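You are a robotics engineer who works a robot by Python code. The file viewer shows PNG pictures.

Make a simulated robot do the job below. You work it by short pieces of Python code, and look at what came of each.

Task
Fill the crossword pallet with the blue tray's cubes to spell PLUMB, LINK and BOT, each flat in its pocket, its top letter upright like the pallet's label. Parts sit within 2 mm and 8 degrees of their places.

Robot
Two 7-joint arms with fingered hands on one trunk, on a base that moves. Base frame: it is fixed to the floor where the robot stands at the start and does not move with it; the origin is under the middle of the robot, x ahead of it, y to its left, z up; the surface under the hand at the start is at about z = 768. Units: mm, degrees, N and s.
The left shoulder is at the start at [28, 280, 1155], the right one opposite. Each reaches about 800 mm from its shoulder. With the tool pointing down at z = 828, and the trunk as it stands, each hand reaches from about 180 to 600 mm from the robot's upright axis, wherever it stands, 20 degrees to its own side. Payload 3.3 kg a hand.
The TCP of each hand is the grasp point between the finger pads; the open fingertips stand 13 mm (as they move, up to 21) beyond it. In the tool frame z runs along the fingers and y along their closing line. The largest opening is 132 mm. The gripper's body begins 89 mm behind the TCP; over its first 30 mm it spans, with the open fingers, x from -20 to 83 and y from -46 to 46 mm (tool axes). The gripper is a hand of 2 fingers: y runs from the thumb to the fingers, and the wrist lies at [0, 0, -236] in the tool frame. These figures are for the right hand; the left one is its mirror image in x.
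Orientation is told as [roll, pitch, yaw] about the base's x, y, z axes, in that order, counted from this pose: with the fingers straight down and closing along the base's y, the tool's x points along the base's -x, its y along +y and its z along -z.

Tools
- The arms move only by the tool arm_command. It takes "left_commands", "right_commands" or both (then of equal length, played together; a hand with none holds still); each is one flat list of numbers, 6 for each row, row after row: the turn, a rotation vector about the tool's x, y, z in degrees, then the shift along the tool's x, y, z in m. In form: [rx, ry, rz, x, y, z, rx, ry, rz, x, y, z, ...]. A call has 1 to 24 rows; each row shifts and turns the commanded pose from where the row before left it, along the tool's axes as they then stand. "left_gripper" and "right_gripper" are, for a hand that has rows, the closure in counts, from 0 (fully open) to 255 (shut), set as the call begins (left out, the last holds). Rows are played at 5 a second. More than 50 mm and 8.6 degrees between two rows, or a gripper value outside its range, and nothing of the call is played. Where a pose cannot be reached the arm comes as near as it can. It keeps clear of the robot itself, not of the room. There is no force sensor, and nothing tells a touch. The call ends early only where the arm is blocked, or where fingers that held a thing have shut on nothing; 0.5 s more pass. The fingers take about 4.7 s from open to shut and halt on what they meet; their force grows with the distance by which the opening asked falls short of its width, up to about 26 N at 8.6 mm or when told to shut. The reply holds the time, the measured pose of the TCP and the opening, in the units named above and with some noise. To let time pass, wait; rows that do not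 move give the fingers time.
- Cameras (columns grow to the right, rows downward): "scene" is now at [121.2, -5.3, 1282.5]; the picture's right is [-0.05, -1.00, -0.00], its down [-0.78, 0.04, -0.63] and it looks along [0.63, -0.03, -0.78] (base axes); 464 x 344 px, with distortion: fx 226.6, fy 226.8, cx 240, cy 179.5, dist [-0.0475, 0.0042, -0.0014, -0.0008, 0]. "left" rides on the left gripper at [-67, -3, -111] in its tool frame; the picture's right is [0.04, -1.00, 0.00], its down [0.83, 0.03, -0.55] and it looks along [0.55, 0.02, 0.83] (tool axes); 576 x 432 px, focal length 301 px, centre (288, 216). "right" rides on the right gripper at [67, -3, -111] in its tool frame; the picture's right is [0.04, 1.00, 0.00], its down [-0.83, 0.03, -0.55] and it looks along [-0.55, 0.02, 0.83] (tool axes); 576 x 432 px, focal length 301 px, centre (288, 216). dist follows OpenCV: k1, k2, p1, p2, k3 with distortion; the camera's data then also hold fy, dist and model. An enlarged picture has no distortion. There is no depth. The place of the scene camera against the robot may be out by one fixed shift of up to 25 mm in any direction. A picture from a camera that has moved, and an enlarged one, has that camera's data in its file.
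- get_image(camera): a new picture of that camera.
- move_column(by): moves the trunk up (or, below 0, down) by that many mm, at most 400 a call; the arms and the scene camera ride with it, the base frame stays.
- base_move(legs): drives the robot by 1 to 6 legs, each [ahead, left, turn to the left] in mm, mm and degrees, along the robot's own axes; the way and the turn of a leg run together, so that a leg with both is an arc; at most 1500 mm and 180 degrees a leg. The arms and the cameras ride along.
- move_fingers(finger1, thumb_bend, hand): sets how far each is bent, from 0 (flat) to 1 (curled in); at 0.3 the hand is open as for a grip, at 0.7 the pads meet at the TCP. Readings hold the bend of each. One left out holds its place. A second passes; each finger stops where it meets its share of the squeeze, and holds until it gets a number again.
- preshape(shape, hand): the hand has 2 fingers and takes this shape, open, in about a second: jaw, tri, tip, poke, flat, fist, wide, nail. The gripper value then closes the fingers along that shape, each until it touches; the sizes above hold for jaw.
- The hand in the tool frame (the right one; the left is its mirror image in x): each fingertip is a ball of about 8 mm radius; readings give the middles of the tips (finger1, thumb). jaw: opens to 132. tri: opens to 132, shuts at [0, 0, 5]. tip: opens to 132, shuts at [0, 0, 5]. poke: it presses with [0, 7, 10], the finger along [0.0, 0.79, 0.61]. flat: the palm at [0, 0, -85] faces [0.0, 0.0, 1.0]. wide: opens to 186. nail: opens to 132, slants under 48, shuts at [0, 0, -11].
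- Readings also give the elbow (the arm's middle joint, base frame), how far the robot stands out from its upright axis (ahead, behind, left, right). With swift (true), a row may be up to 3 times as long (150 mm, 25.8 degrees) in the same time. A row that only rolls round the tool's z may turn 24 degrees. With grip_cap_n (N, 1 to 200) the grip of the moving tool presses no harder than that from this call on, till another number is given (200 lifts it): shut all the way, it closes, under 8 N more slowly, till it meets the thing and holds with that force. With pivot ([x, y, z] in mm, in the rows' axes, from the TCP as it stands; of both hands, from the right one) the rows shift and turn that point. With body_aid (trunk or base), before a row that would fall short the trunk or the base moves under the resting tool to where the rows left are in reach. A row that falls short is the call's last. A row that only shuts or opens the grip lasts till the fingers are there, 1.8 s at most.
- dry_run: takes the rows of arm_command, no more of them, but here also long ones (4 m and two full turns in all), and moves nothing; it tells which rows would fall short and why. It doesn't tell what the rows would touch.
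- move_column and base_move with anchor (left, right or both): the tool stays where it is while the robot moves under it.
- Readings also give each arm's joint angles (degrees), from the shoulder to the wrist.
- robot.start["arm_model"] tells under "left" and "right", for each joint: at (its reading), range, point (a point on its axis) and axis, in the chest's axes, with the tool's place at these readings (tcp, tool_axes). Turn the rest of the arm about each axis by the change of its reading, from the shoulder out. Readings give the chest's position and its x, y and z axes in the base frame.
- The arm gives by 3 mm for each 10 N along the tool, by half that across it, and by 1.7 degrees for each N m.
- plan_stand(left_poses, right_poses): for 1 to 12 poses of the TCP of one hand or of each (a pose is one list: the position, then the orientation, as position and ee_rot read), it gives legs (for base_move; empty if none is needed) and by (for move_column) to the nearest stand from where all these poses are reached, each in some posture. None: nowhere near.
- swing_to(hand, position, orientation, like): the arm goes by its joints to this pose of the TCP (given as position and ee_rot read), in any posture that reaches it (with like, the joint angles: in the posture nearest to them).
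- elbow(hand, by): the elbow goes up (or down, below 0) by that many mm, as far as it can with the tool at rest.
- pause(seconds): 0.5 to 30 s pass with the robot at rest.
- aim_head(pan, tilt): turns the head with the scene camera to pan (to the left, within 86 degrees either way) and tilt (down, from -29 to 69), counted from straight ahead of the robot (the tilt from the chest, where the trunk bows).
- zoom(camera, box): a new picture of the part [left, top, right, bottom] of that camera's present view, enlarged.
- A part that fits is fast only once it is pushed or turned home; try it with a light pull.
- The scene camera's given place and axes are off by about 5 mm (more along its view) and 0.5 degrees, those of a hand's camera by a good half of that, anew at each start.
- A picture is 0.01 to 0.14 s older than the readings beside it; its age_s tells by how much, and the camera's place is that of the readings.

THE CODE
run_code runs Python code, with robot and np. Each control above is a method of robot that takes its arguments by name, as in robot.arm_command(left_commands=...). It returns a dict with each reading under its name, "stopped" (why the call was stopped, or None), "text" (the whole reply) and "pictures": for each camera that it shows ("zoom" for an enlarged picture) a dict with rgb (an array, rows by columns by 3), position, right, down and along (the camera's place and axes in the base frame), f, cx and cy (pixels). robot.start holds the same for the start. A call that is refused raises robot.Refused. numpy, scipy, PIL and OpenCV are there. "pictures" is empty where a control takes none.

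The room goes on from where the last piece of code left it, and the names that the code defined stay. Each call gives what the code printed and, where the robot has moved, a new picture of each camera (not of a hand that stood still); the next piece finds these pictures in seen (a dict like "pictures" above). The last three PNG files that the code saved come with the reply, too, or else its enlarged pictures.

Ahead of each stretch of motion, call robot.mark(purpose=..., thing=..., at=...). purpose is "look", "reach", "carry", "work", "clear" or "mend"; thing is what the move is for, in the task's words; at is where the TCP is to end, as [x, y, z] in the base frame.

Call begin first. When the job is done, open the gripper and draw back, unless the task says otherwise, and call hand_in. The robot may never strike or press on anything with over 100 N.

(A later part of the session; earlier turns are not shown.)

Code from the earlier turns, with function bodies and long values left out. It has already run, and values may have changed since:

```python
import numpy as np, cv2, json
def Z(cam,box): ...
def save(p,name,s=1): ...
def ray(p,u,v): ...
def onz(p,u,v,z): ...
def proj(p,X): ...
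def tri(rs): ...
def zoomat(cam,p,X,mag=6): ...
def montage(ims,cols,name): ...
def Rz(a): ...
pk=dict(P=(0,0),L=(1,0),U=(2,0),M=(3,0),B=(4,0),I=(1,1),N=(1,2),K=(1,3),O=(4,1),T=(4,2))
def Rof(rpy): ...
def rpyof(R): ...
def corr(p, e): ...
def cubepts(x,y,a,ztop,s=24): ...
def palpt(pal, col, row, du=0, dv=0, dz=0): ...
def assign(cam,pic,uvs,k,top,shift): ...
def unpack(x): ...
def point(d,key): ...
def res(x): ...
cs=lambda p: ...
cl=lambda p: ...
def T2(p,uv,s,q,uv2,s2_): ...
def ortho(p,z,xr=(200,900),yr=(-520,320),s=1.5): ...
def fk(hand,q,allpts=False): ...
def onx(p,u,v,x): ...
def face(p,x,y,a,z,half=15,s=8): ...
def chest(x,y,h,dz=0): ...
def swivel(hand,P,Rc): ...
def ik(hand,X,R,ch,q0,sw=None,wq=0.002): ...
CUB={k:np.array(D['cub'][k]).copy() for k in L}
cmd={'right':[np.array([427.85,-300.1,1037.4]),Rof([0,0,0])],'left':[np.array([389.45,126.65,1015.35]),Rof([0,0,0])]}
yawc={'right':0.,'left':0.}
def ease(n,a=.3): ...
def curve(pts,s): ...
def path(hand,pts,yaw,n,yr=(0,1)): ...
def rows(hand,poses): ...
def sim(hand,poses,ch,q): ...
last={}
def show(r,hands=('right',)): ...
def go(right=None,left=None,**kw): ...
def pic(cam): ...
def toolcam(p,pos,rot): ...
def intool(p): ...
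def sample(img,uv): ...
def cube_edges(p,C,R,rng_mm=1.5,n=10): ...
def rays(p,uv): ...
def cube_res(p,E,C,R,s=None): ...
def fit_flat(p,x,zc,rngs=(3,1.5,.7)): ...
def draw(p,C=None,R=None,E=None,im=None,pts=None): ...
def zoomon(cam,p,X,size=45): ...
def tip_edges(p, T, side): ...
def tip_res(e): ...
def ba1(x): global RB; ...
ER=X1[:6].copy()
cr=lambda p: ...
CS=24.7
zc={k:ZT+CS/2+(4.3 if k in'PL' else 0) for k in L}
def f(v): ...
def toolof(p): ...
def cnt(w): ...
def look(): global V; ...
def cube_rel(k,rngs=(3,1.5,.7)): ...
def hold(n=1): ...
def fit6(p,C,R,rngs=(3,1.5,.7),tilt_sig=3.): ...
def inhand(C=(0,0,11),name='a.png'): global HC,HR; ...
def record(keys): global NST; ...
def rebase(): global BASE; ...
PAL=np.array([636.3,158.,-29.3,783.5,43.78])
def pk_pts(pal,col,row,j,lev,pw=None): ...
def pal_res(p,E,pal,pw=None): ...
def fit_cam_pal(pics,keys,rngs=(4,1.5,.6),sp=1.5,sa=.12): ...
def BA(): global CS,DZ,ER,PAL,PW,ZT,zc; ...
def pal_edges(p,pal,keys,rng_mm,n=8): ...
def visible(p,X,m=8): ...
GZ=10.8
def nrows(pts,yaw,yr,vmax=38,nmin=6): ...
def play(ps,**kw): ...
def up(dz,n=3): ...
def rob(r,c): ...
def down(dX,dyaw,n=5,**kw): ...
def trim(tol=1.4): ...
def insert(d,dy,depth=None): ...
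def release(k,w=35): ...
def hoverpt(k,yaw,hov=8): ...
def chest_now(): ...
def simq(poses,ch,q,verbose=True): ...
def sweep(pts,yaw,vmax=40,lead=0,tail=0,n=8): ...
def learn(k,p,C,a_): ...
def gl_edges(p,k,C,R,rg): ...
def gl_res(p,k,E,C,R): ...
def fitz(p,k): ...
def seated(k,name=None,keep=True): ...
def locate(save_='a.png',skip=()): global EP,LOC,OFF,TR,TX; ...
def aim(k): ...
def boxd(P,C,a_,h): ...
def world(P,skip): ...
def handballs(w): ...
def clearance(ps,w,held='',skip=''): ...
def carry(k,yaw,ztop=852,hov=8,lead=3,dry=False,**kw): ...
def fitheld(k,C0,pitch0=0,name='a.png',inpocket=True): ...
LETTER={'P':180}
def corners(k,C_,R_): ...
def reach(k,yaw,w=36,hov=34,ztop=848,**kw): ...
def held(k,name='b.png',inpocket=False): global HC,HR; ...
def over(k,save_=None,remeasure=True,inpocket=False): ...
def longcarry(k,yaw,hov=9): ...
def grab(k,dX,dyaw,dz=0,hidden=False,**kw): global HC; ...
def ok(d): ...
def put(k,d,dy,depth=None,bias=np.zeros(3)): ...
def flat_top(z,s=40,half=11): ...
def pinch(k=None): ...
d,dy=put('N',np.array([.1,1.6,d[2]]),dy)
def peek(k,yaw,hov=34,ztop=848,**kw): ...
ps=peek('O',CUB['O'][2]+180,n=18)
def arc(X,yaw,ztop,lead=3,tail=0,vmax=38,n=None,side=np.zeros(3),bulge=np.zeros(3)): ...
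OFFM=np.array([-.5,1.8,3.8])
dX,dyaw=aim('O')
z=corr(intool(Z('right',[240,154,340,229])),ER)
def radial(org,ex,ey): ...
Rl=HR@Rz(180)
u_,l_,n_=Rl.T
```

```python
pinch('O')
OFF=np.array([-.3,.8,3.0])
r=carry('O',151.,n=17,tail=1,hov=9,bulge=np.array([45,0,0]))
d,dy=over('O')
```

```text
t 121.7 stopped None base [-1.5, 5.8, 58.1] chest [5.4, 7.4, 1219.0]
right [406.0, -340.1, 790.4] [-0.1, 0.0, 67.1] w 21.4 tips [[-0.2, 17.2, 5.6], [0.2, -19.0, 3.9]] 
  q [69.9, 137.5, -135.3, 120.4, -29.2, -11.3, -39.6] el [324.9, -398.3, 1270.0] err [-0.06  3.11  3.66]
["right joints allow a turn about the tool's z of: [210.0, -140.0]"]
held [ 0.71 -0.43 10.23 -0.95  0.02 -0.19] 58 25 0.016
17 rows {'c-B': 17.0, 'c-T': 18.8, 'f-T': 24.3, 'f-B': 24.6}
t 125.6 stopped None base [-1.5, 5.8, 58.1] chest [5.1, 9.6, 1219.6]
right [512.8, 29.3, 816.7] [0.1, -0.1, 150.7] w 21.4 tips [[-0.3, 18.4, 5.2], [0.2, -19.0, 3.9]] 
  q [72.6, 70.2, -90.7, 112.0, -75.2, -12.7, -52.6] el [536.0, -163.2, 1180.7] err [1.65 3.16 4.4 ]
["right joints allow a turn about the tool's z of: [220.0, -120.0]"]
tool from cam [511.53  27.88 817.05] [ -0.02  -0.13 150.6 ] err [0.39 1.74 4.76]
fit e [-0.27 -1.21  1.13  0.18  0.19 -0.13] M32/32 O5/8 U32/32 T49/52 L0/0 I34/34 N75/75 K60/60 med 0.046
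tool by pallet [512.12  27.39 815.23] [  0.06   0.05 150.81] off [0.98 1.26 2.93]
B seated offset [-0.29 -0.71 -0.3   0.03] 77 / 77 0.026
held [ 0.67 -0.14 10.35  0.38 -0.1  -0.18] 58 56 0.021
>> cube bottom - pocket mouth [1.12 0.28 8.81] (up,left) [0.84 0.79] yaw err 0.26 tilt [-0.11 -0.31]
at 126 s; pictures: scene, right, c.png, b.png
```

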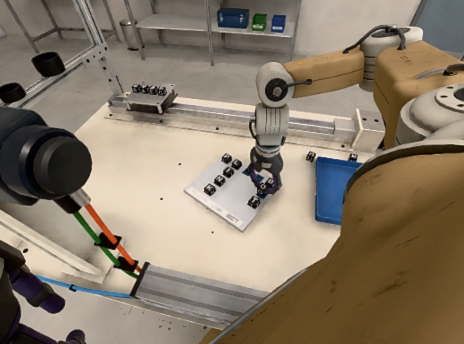

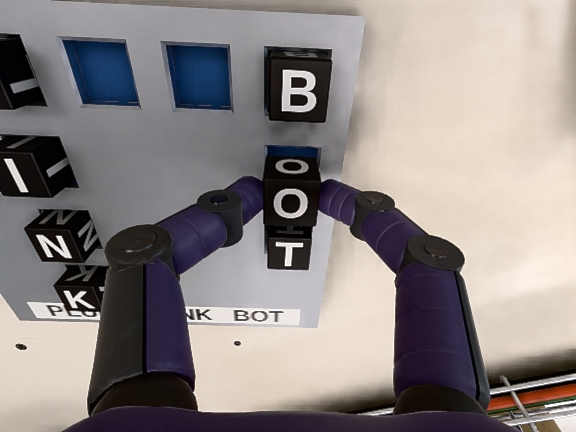

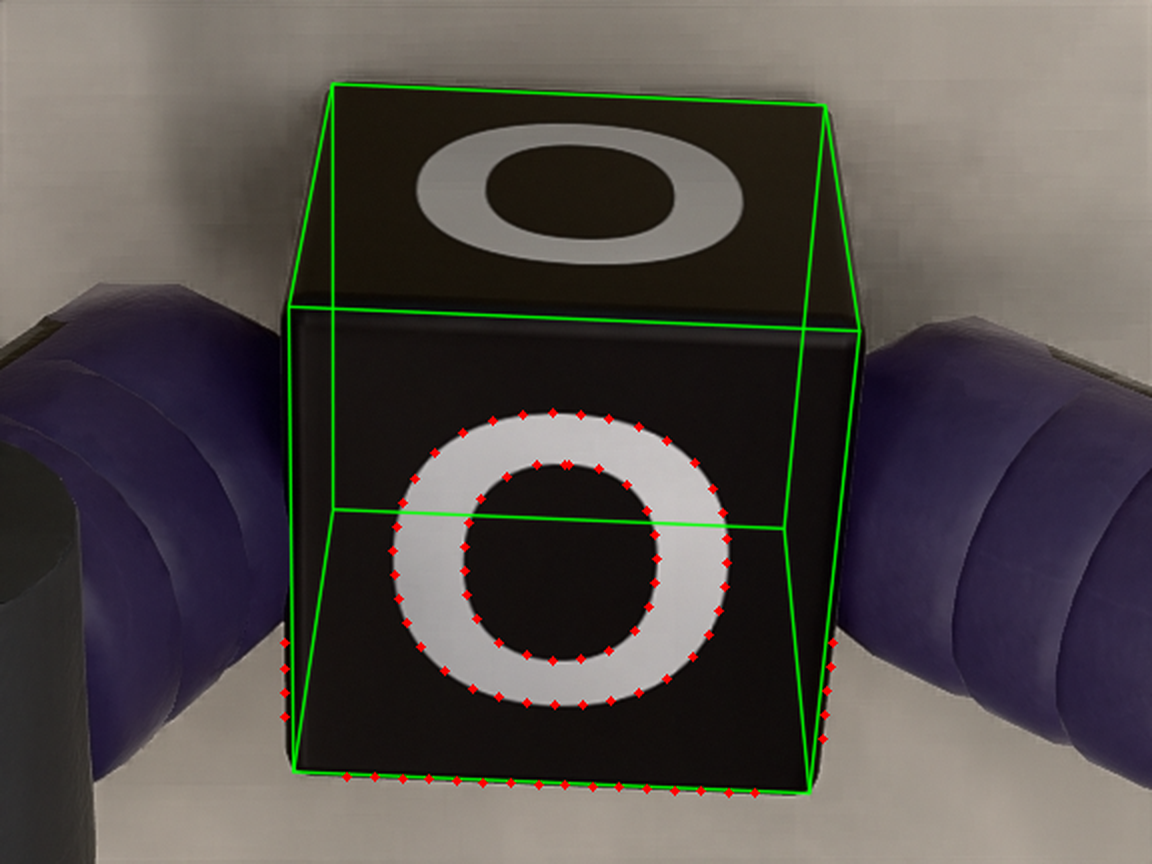

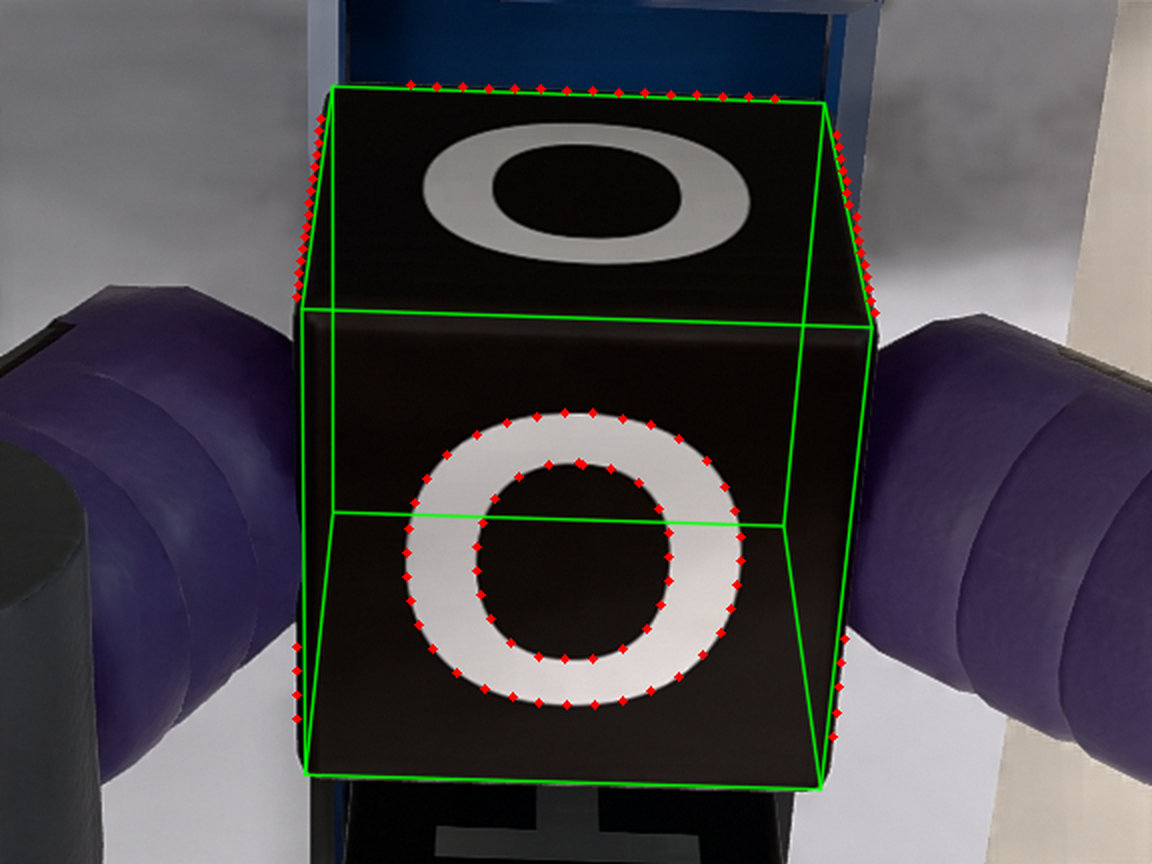

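```python
d,dy=put('O',d*[.8,.5,1],dy)
ps=peek('M',CUB['M'][2],ztop=846)
np.set_printoptions(precision=1);q=simq(ps,chest_now(),last['right_joint angles']);np.set_printoptions(precision=2)
zf=Z('right',[170,130,330,250]);save(zf,'a.png',2)
pl_=pic('left');zl=zoomat('left',cl(pl_),palpt(PAL,*pk['O'])+[0,0,25],7);save(zl,'c.png',2)
```

```text
t 126.5 stopped None base [-1.5, 5.8, 58.1] chest [5.0, 9.5, 1219.5]
right [511.3, 27.6, 807.7] [0.1, -0.2, 150.7] w 21.4 tips [[-0.3, 18.4, 5.2], [0.2, -19.0, 3.9]] 
  q [71.2, 69.8, -91.0, 111.4, -73.8, -13.5, -52.9] el [535.2, -161.1, 1173.5] err [0.78 1.56 2.41]
["right joints allow a turn about the tool's z of: [220.0, -120.0]"]
tool from cam [510.57  26.89 806.86] [  0.07  -0.04 150.65] err [0.05 0.86 1.56]
fit e [-0.1   0.9  -0.02  0.09  0.08 -0.07] B77/77 M32/32 O5/7 U32/32 T50/52 I10/10 N75/75 K60/60 med 0.04
tool by pallet [510.04  27.08 807.26] [  0.09   0.05 150.75] off [-0.48  1.04  1.97]
>> cube bottom - pocket mouth [-0.96 -0.04  0.84] (up,left) [-0.82 -0.51] yaw err 0.2 tilt [-0.09 -0.29]
t 127.7 stopped None base [-1.5, 5.8, 58.1] chest [5.1, 9.6, 1219.5]
right [513.3, 26.8, 800.1] [0.1, -0.2, 150.7] w 21.4 tips [[-0.3, 18.4, 5.2], [0.2, -19.0, 3.9]] 
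  q [70.0, 69.4, -91.4, 110.0, -72.3, -14.2, -54.2] el [535.4, -160.7, 1172.2] err [2.16 0.74 3.65]
["right joints allow a turn about the tool's z of: [230.0, -120.0]"]
tool from cam [512.62  26.82 798.97] [  0.06  -0.05 150.55] err [1.47 0.76 2.52]
fit e [ 0.06  1.09  0.43  0.11  0.11 -0.16] B77/77 M32/32 O1/1 U32/32 T50/52 I0/0 N75/75 K60/60 med 0.04
tool by pallet [511.65  26.97 799.08] [  0.06   0.06 150.74] off [0.51 0.91 2.63]
held [ 0.71 -0.12 10.31  0.27  0.02 -0.23] 58 25 0.015
>> cube bottom - pocket mouth [ 0.7  -0.22 -7.3 ] (up,left) [0.72 0.15] yaw err 0.24 tilt [-0.17 -0.15]
23 every row is in reach
right fingertips at the last pose, as now bent (base frame): [[711.0, -257.0, 786.0], [702.0, -292.0, 787.0]]
  min [  64.3   68.8 -100.    46.6  -79.5  -14.2  -54.7] max [ 74.8  97.7 -87.7 114.4 -61.   23.7  36.2] end [  64.3   88.4 -100.    46.6  -61.    23.7   36.2] err 0.0 step [2.  3.7 1.8 7.2 2.9 3.5 9.7]
at 128 s; pictures: scene, right, b.png, a.png, c.png
```

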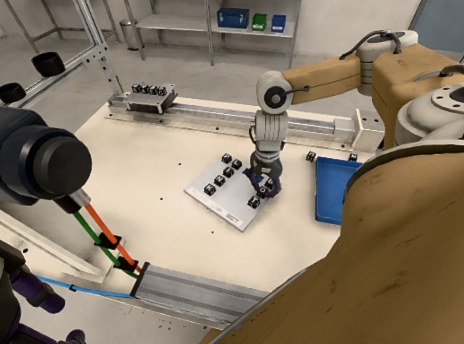

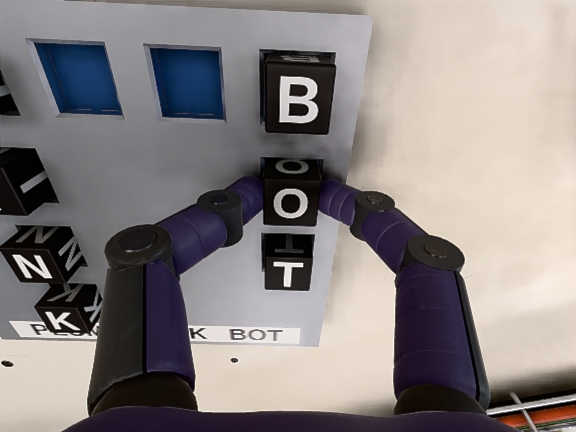

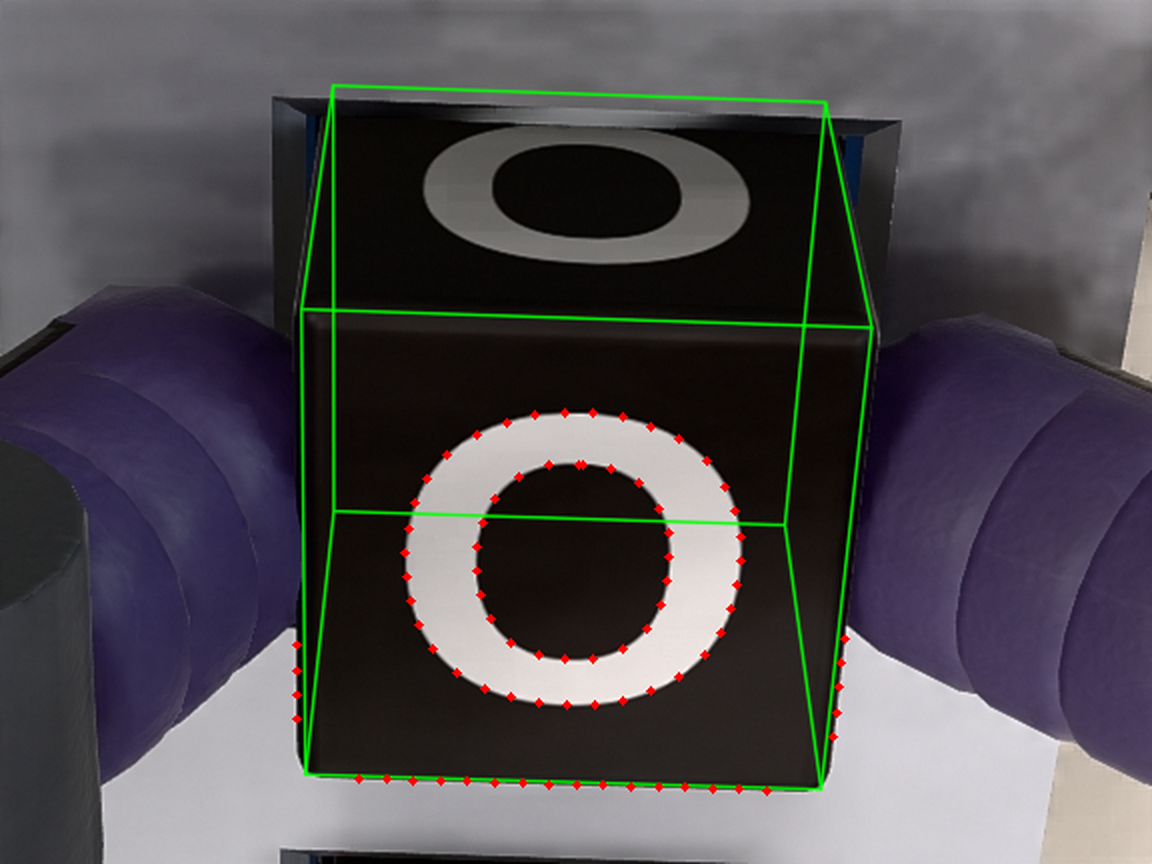

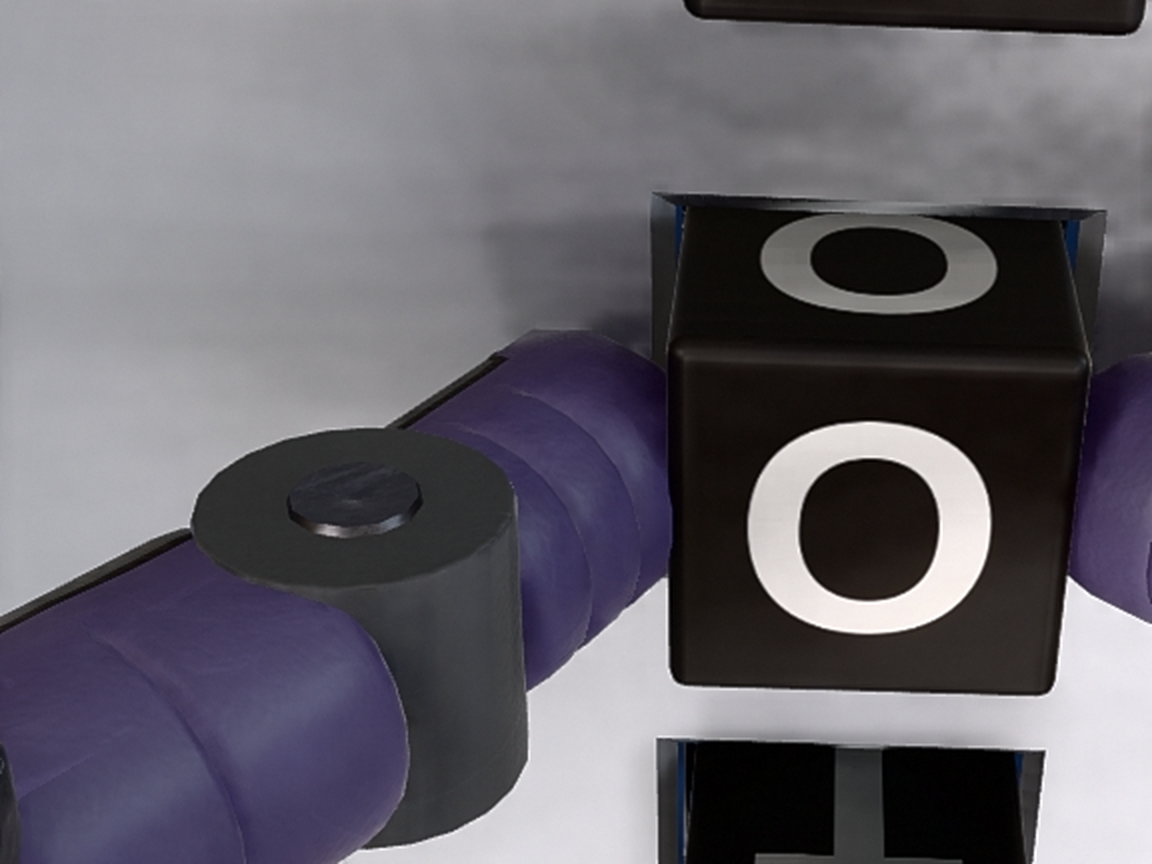

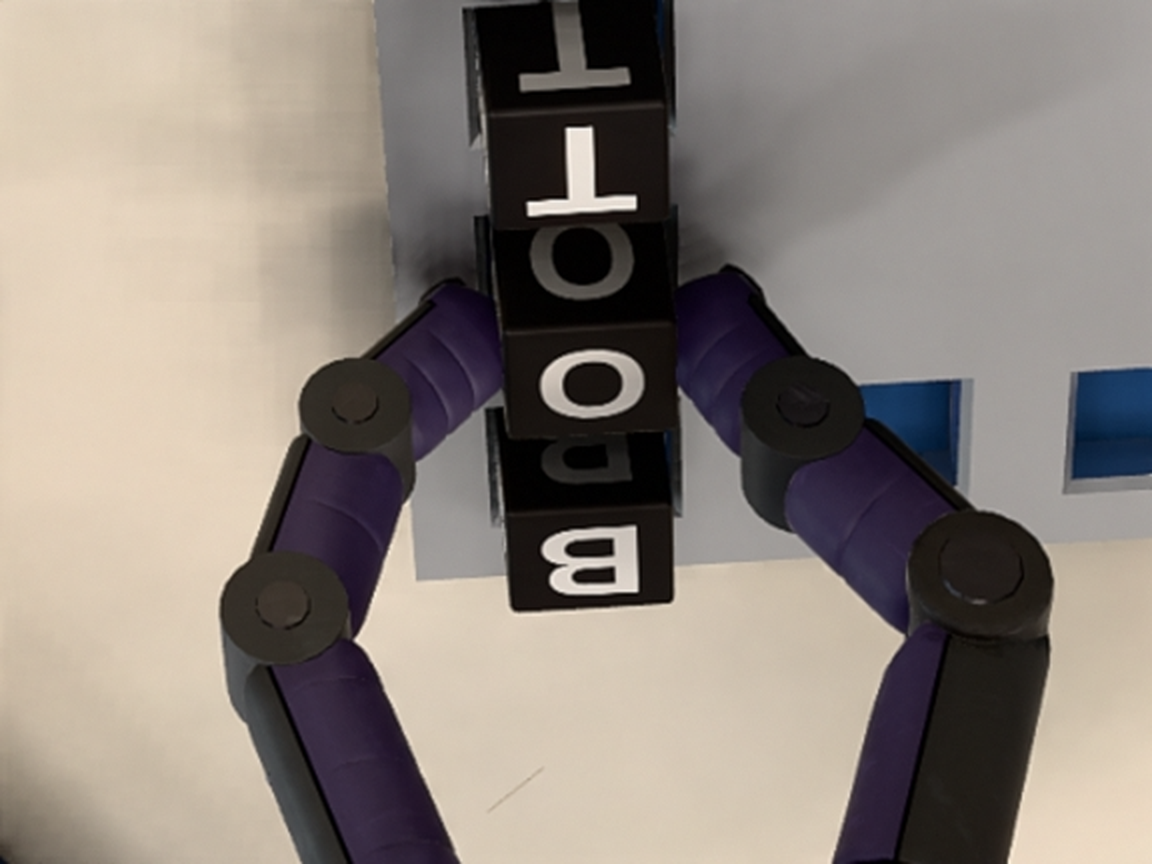

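```python
p=cl(zl)
# align the left view on the held cube's top letter
Xo=TX+TR@(HC+[0,0,-CS/2]);sh=np.array([592,383])/2-proj(p,Xo)[0];p=dict(p);p['cx']+=sh[0];p['cy']+=sh[1];print(sh)
def side(p,s=10):
    ys=np.arange(-55,55,1/s);zs=np.arange(-40,25,1/s);Zz,Yy=np.meshgrid(zs,ys,indexing='ij')
    uv=proj(p,np.stack([0*Yy.ravel(),Yy.ravel(),Zz.ravel()],1)@TR.T+TX).astype(np.float32)
    im=cv2.remap(p['rgb'],uv[:,0].reshape(Yy.shape),uv[:,1].reshape(Yy.shape),cv2.INTER_CUBIC)
    im=(255*(im/255.)**.6).astype(np.uint8)
    for yc in(0,-43.7,43.7):
        y0=HC[1]+yc;cv2.rectangle(im,(int((y0-12.4+55)*s),int((HC[2]-12.4+40)*s)),(int((y0+12.4+55)*s),int((HC[2]+12.4+40)*s)),(0,255,0),1)
    return im
save(side(p),'a.png')
```

```text
[ 5.48 -8.73]
at 128 s; pictures: a.png
```

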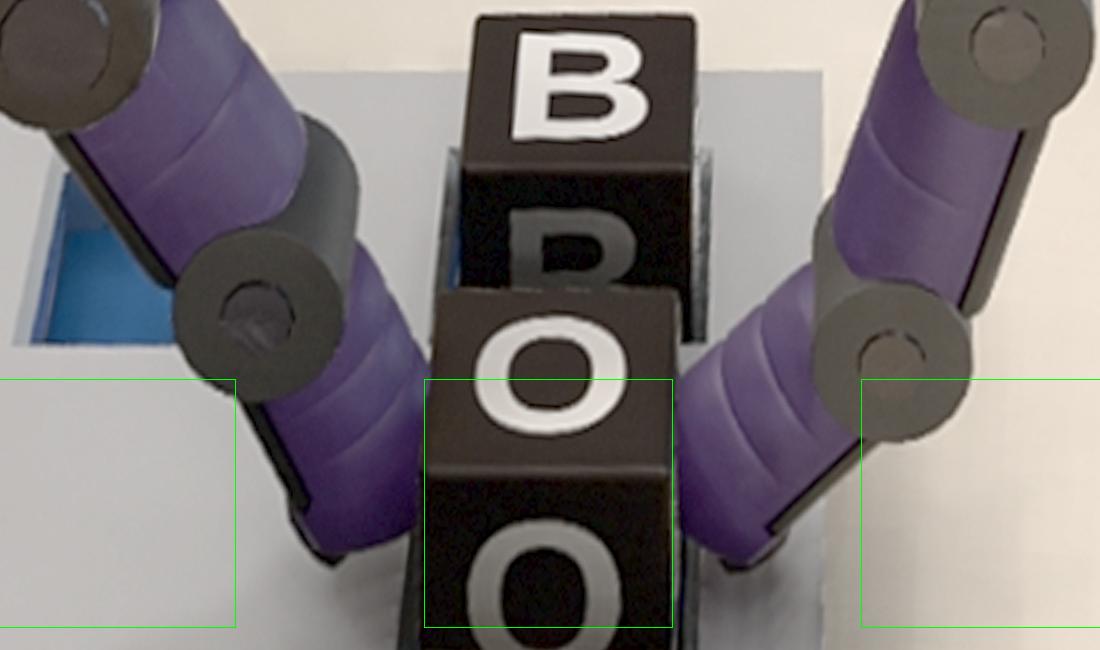

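```python
release('O');locate(None)
OFFM=np.array([-.3,2.2,3.8])
r=reach('M',CUB['M'][2],w=36,ztop=846)
dX,dyaw=aim('M')
```

```text
t 128.7 stopped None base [-1.5, 5.8, 58.1] chest [5.0, 9.5, 1219.5]
right [513.2, 26.9, 800.4] [0.0, -0.2, 150.6] w 35.4 tips [[-0.2, 26.5, 5.3], [-0.2, -25.9, 4.3]] 
  q [70.1, 69.4, -91.4, 110.0, -72.2, -14.2, -54.2] el [535.4, -160.7, 1172.2] err [2.06 0.84 3.95]
["right joints allow a turn about the tool's z of: [230.0, -120.0]"]
tool from cam [512.55  26.83 799.18] [  0.02  -0.07 150.52] err [1.41 0.77 2.73]
fit e [ 0.06  1.13  0.42  0.11  0.11 -0.17] B77/77 M32/32 U32/32 T50/52 I0/0 N75/75 K60/60 med 0.041
tool by pallet [511.56  27.   799.32] [  0.01   0.04 150.72] off [0.42 0.94 2.87]
O seated offset [ 0.74  0.33 -0.21  0.32] 58 / 58 0.027
23 rows, lead 2 {'f-O': 4.5, 'f-M': 18.5, 'f-tray0': 22.1, 'f-tray1': 22.1}
t 134.3 stopped None base [-1.5, 5.8, 58.1] chest [4.8, 8.3, 1219.2]
right [707.4, -274.6, 826.7] [-0.1, 0.0, -14.2] w 35.9 tips [[-0.2, 26.5, 5.3], [0.3, -26.6, 4.8]] 
  q [64.8, 90.3, -98.0, 48.6, -62.9, 21.9, 35.8] el [508.6, -261.9, 1204.6] err [0.31 0.15 5.9 ]
["right joints allow a turn about the tool's z of: [130.0, -200.0]"]
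tool from cam [ 707.28 -273.72  825.7 ] [ -0.04   0.08 -14.21] err [0.2  1.03 4.9 ]
M cube [ 708.77 -271.85  779.94  -13.89] (np.float64(24.8), 0.029, 60, 60) move [  1.49   1.87 -34.97] turn 0.32
at 134 s; pictures: scene, right, b.png, a.png
```

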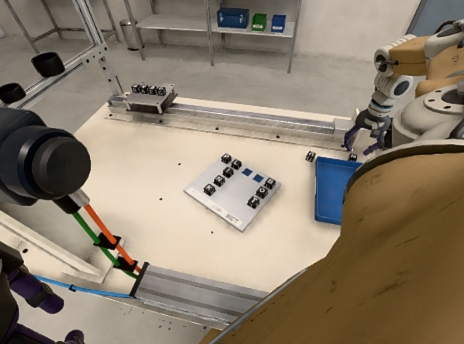

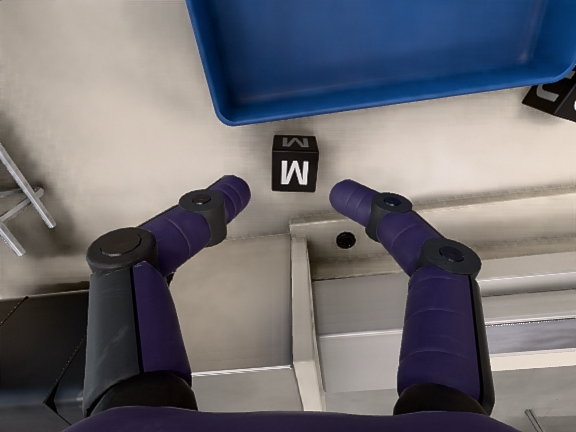

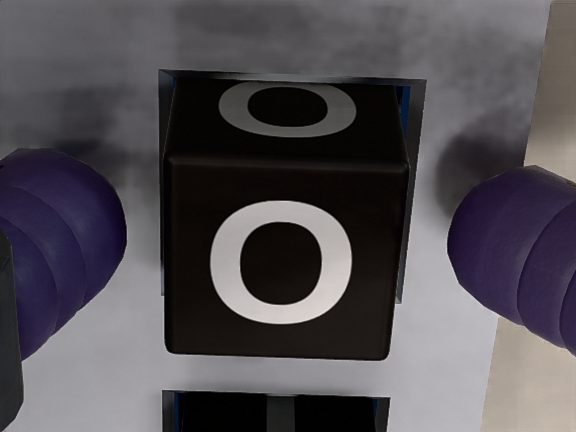

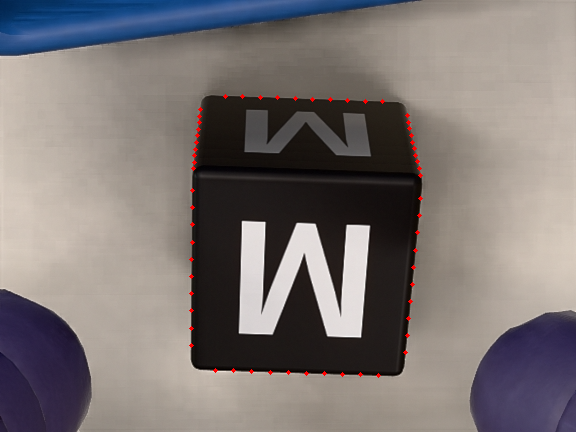

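```python
OFFM=np.array([0,1.3,4.9])
grab('M',dX,dyaw,dz=2.)
```

```text
t 136.0 stopped None base [-1.5, 5.8, 58.1] chest [4.8, 8.4, 1219.2]
right [708.6, -273.0, 793.3] [-0.1, 0.1, -14.2] w 35.9 tips [[-0.2, 26.5, 5.3], [0.3, -26.6, 4.8]] 
  q [57.2, 85.9, -101.4, 45.9, -52.7, 27.7, 41.8] el [512.6, -244.7, 1186.6] err [-0.08  0.17  5.11]
["right joints allow a turn about the tool's z of: [130.0, -220.0]"]
held [ 0.08 -0.12 12.48 -0.09 -0.14 -0.28] 84 85 0.026
at 136 s; pictures: scene, right, c.png
```

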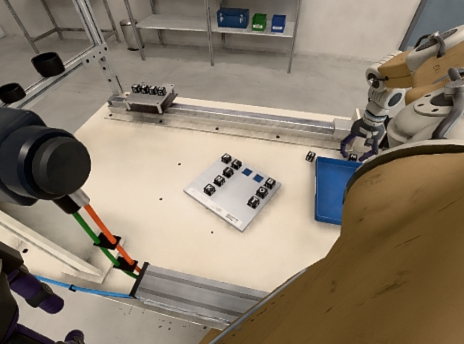

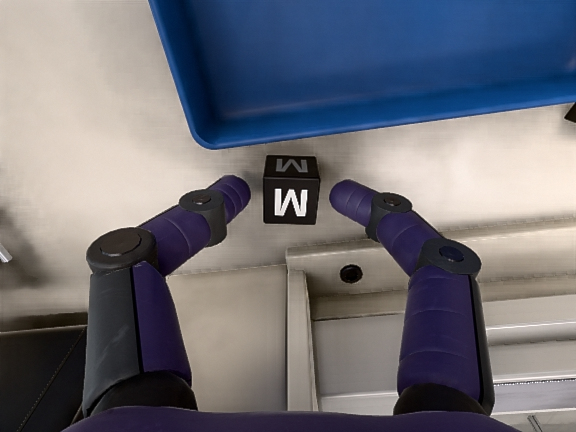

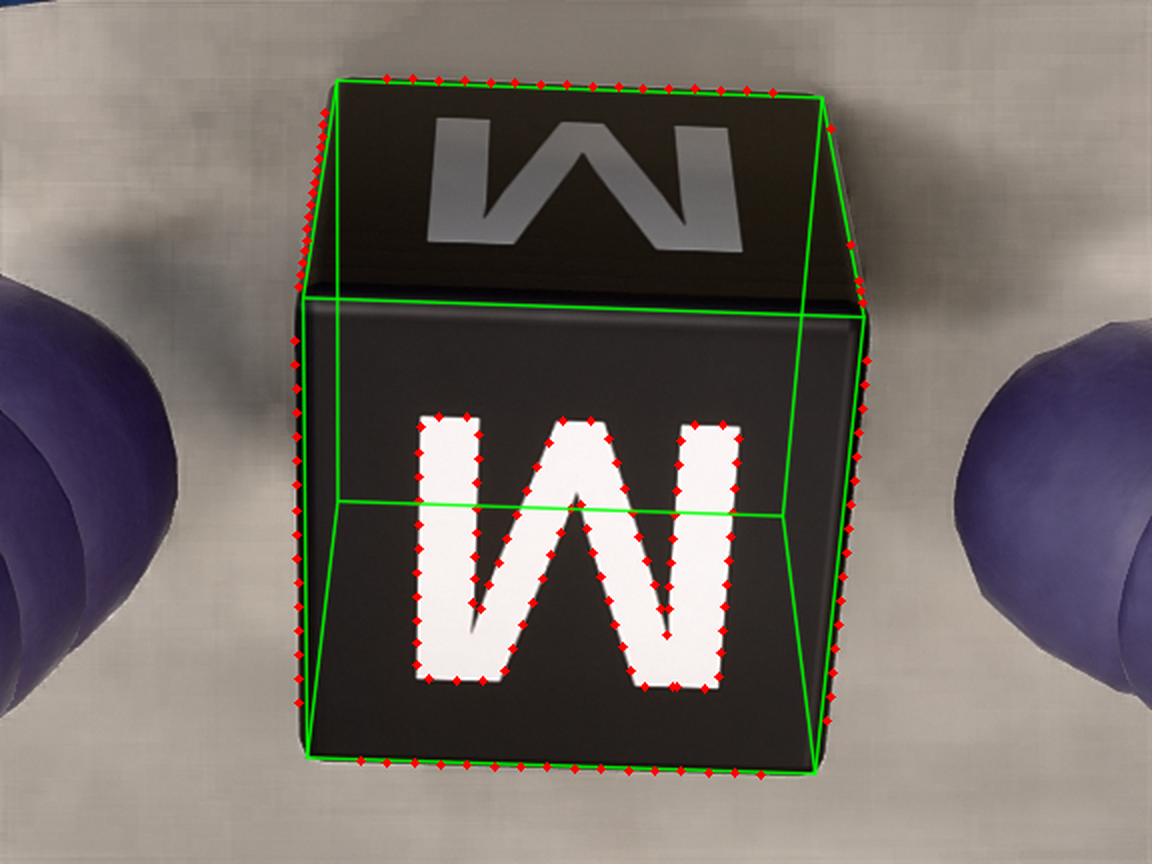

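```python
r=go(hold(),right_gripper=255,grip_cap_n=10);assert 20<r['right_grip_width']<24
held('M','c.png',True)
OFF=np.array([.3,.3,2.8])
r=carry('M',-29.2,n=17,tail=3,hov=13,ztop=856)
d,dy=over('M')
```

```text
t 137.2 stopped None base [-1.5, 5.8, 58.1] chest [4.9, 8.4, 1219.2]
right [708.7, -273.1, 793.0] [-0.1, 0.0, -14.2] w 20.4 tips [[0.3, 17.0, 4.9], [-0.7, -19.2, 4.5]] 
  q [57.2, 86.0, -101.4, 45.9, -52.6, 27.7, 41.9] el [512.6, -244.7, 1186.6] err [0.02 0.07 4.81]
["right joints allow a turn about the tool's z of: [130.0, -220.0]"]
held [ 0.19 -0.61 11.71 -0.3  -0.06 -0.24] 84 25 0.02
17 rows {'f-B': 9.4, 'f-tray0': 14.0, 'f-tray1': 14.0, 'c-tray0': 14.8}
t 141.7 stopped None base [-1.5, 5.8, 58.1] chest [4.5, 10.3, 1217.5]
right [572.7, 41.6, 822.9] [-0.1, 0.0, -29.4] w 19.4 tips [[-0.1, 16.4, 6.1], [-0.7, -19.2, 4.5]] 
  q [81.8, 67.7, -98.8, 96.3, -73.0, -5.6, 115.5] el [540.9, -146.7, 1191.2] err [ 1.39 -2.25  4.92]
["right joints allow a turn about the tool's z of: [60.0, -290.0]"]
tool from cam [572.3   43.   822.43] [ -0.01  -0.11 -29.47] err [ 0.99 -0.85  4.45]
fit e [-2.61 -0.55  0.87 -0.05  0.09 -0.08] O58/58 M8/12 B77/77 U16/31 I34/34 L45/48 P63/63 med 0.028
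tool by pallet [571.32  40.81 821.46] [  0.03  -0.16 -29.35] off [ 0.01 -3.04  3.49]
held [ 0.24 -0.4  12.02  0.52 -0.05 -0.23] 84 72 0.026
>> cube bottom - pocket mouth [-0.22 -3.26 13.37] (up,left) [ 1.41 -2.95] yaw err 0.15 tilt [0.06 0.53]
at 142 s; pictures: scene, right, c.png, b.png
```

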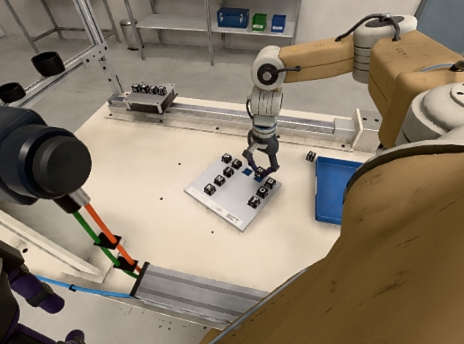

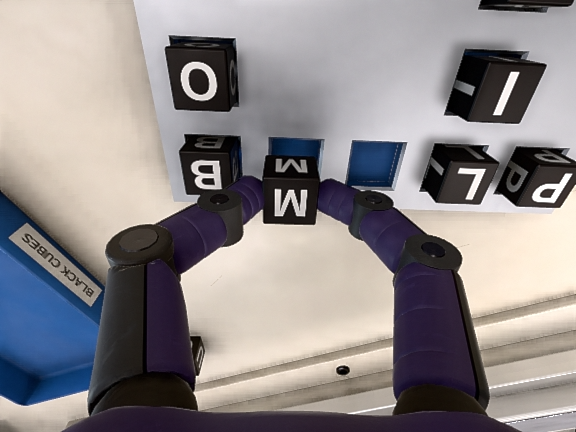

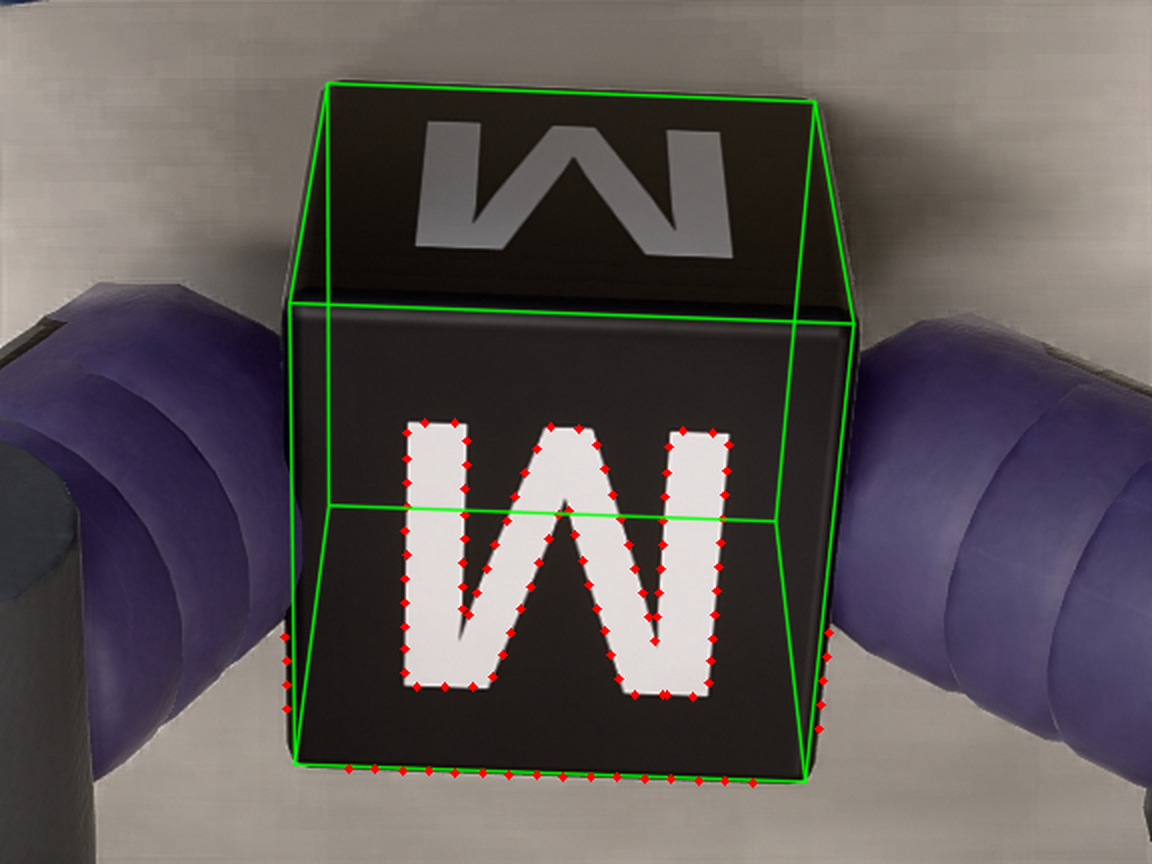

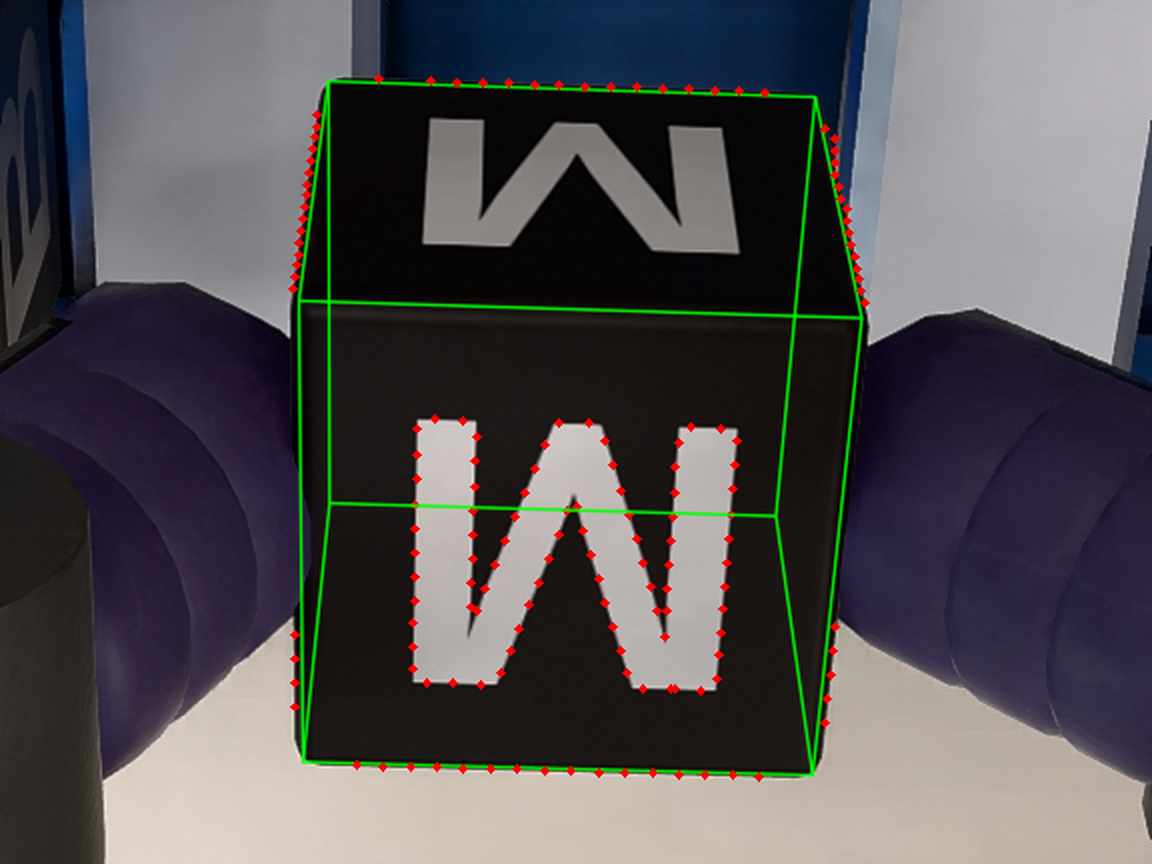

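```python
d,dy=put('M',d,dy,depth=5.)
pl_=pic('left');zl=zoomat('left',cl(pl_),palpt(PAL,*pk['M'])+[0,-10,20],8);save(zl,'c.png',2)
save(Z('right',[170,120,350,255]),'a.png',2)
```

```text
t 142.6 stopped None base [-1.5, 5.8, 58.1] chest [4.5, 10.3, 1217.5]
right [571.1, 47.7, 810.7] [-0.1, 0.0, -29.4] w 19.4 tips [[-0.1, 16.4, 6.1], [-0.7, -19.2, 4.5]] 
  q [80.2, 66.1, -99.1, 94.5, -71.3, -6.1, 115.1] el [538.9, -137.2, 1185.1] err [-0.36  1.57  4.3 ]
["right joints allow a turn about the tool's z of: [60.0, -290.0]"]
tool from cam [572.1   47.35 810.96] [  0.07  -0.04 -29.41] err [0.64 1.22 4.55]
fit e [-2.2  -0.61  0.44  0.02  0.03 -0.08] O58/58 M3/3 B58/58 U12/20 I34/34 L48/49 P57/57 med 0.022
tool by pallet [570.86  45.58 810.23] [  0.05  -0.03 -29.33] off [-0.6  -0.55  3.83]
>> cube bottom - pocket mouth [-0.71  1.54  2.14] (up,left) [-1.38  1.  ] yaw err 0.17 tilt [0.16 0.45]
t 143.7 stopped None base [-1.5, 5.8, 58.1] chest [4.5, 10.3, 1217.5]
right [573.2, 46.0, 804.4] [-0.1, 0.0, -29.4] w 19.3 tips [[-0.1, 16.4, 6.1], [-0.7, -19.2, 4.5]] 
  q [79.1, 65.9, -99.4, 93.3, -69.9, -6.3, 114.2] el [541.1, -141.0, 1185.0] err [1.27 0.87 5.14]
["right joints allow a turn about the tool's z of: [60.0, -290.0]"]
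tool from cam [573.22  46.89 803.43] [  0.07  -0.02 -29.5 ] err [1.29 1.76 4.17]
fit e [-2.72  0.14  0.84  0.04  0.02 -0.16] O58/58 M0/0 B54/54 U13/17 I34/34 L48/49 P33/33 med 0.022
tool by pallet [572.45  44.27 802.75] [  0.01   0.01 -29.36] off [ 0.52 -0.86  3.49]
held [ 0.27 -0.44 12.03  0.5   0.1  -0.24] 84 25 0.021
>> cube bottom - pocket mouth [ 0.78  0.23 -5.35] (up,left) [0.57 0.58] yaw err 0.15 tilt [0.34 0.38]
at 144 s; pictures: scene, right, b.png, c.png, a.png
```

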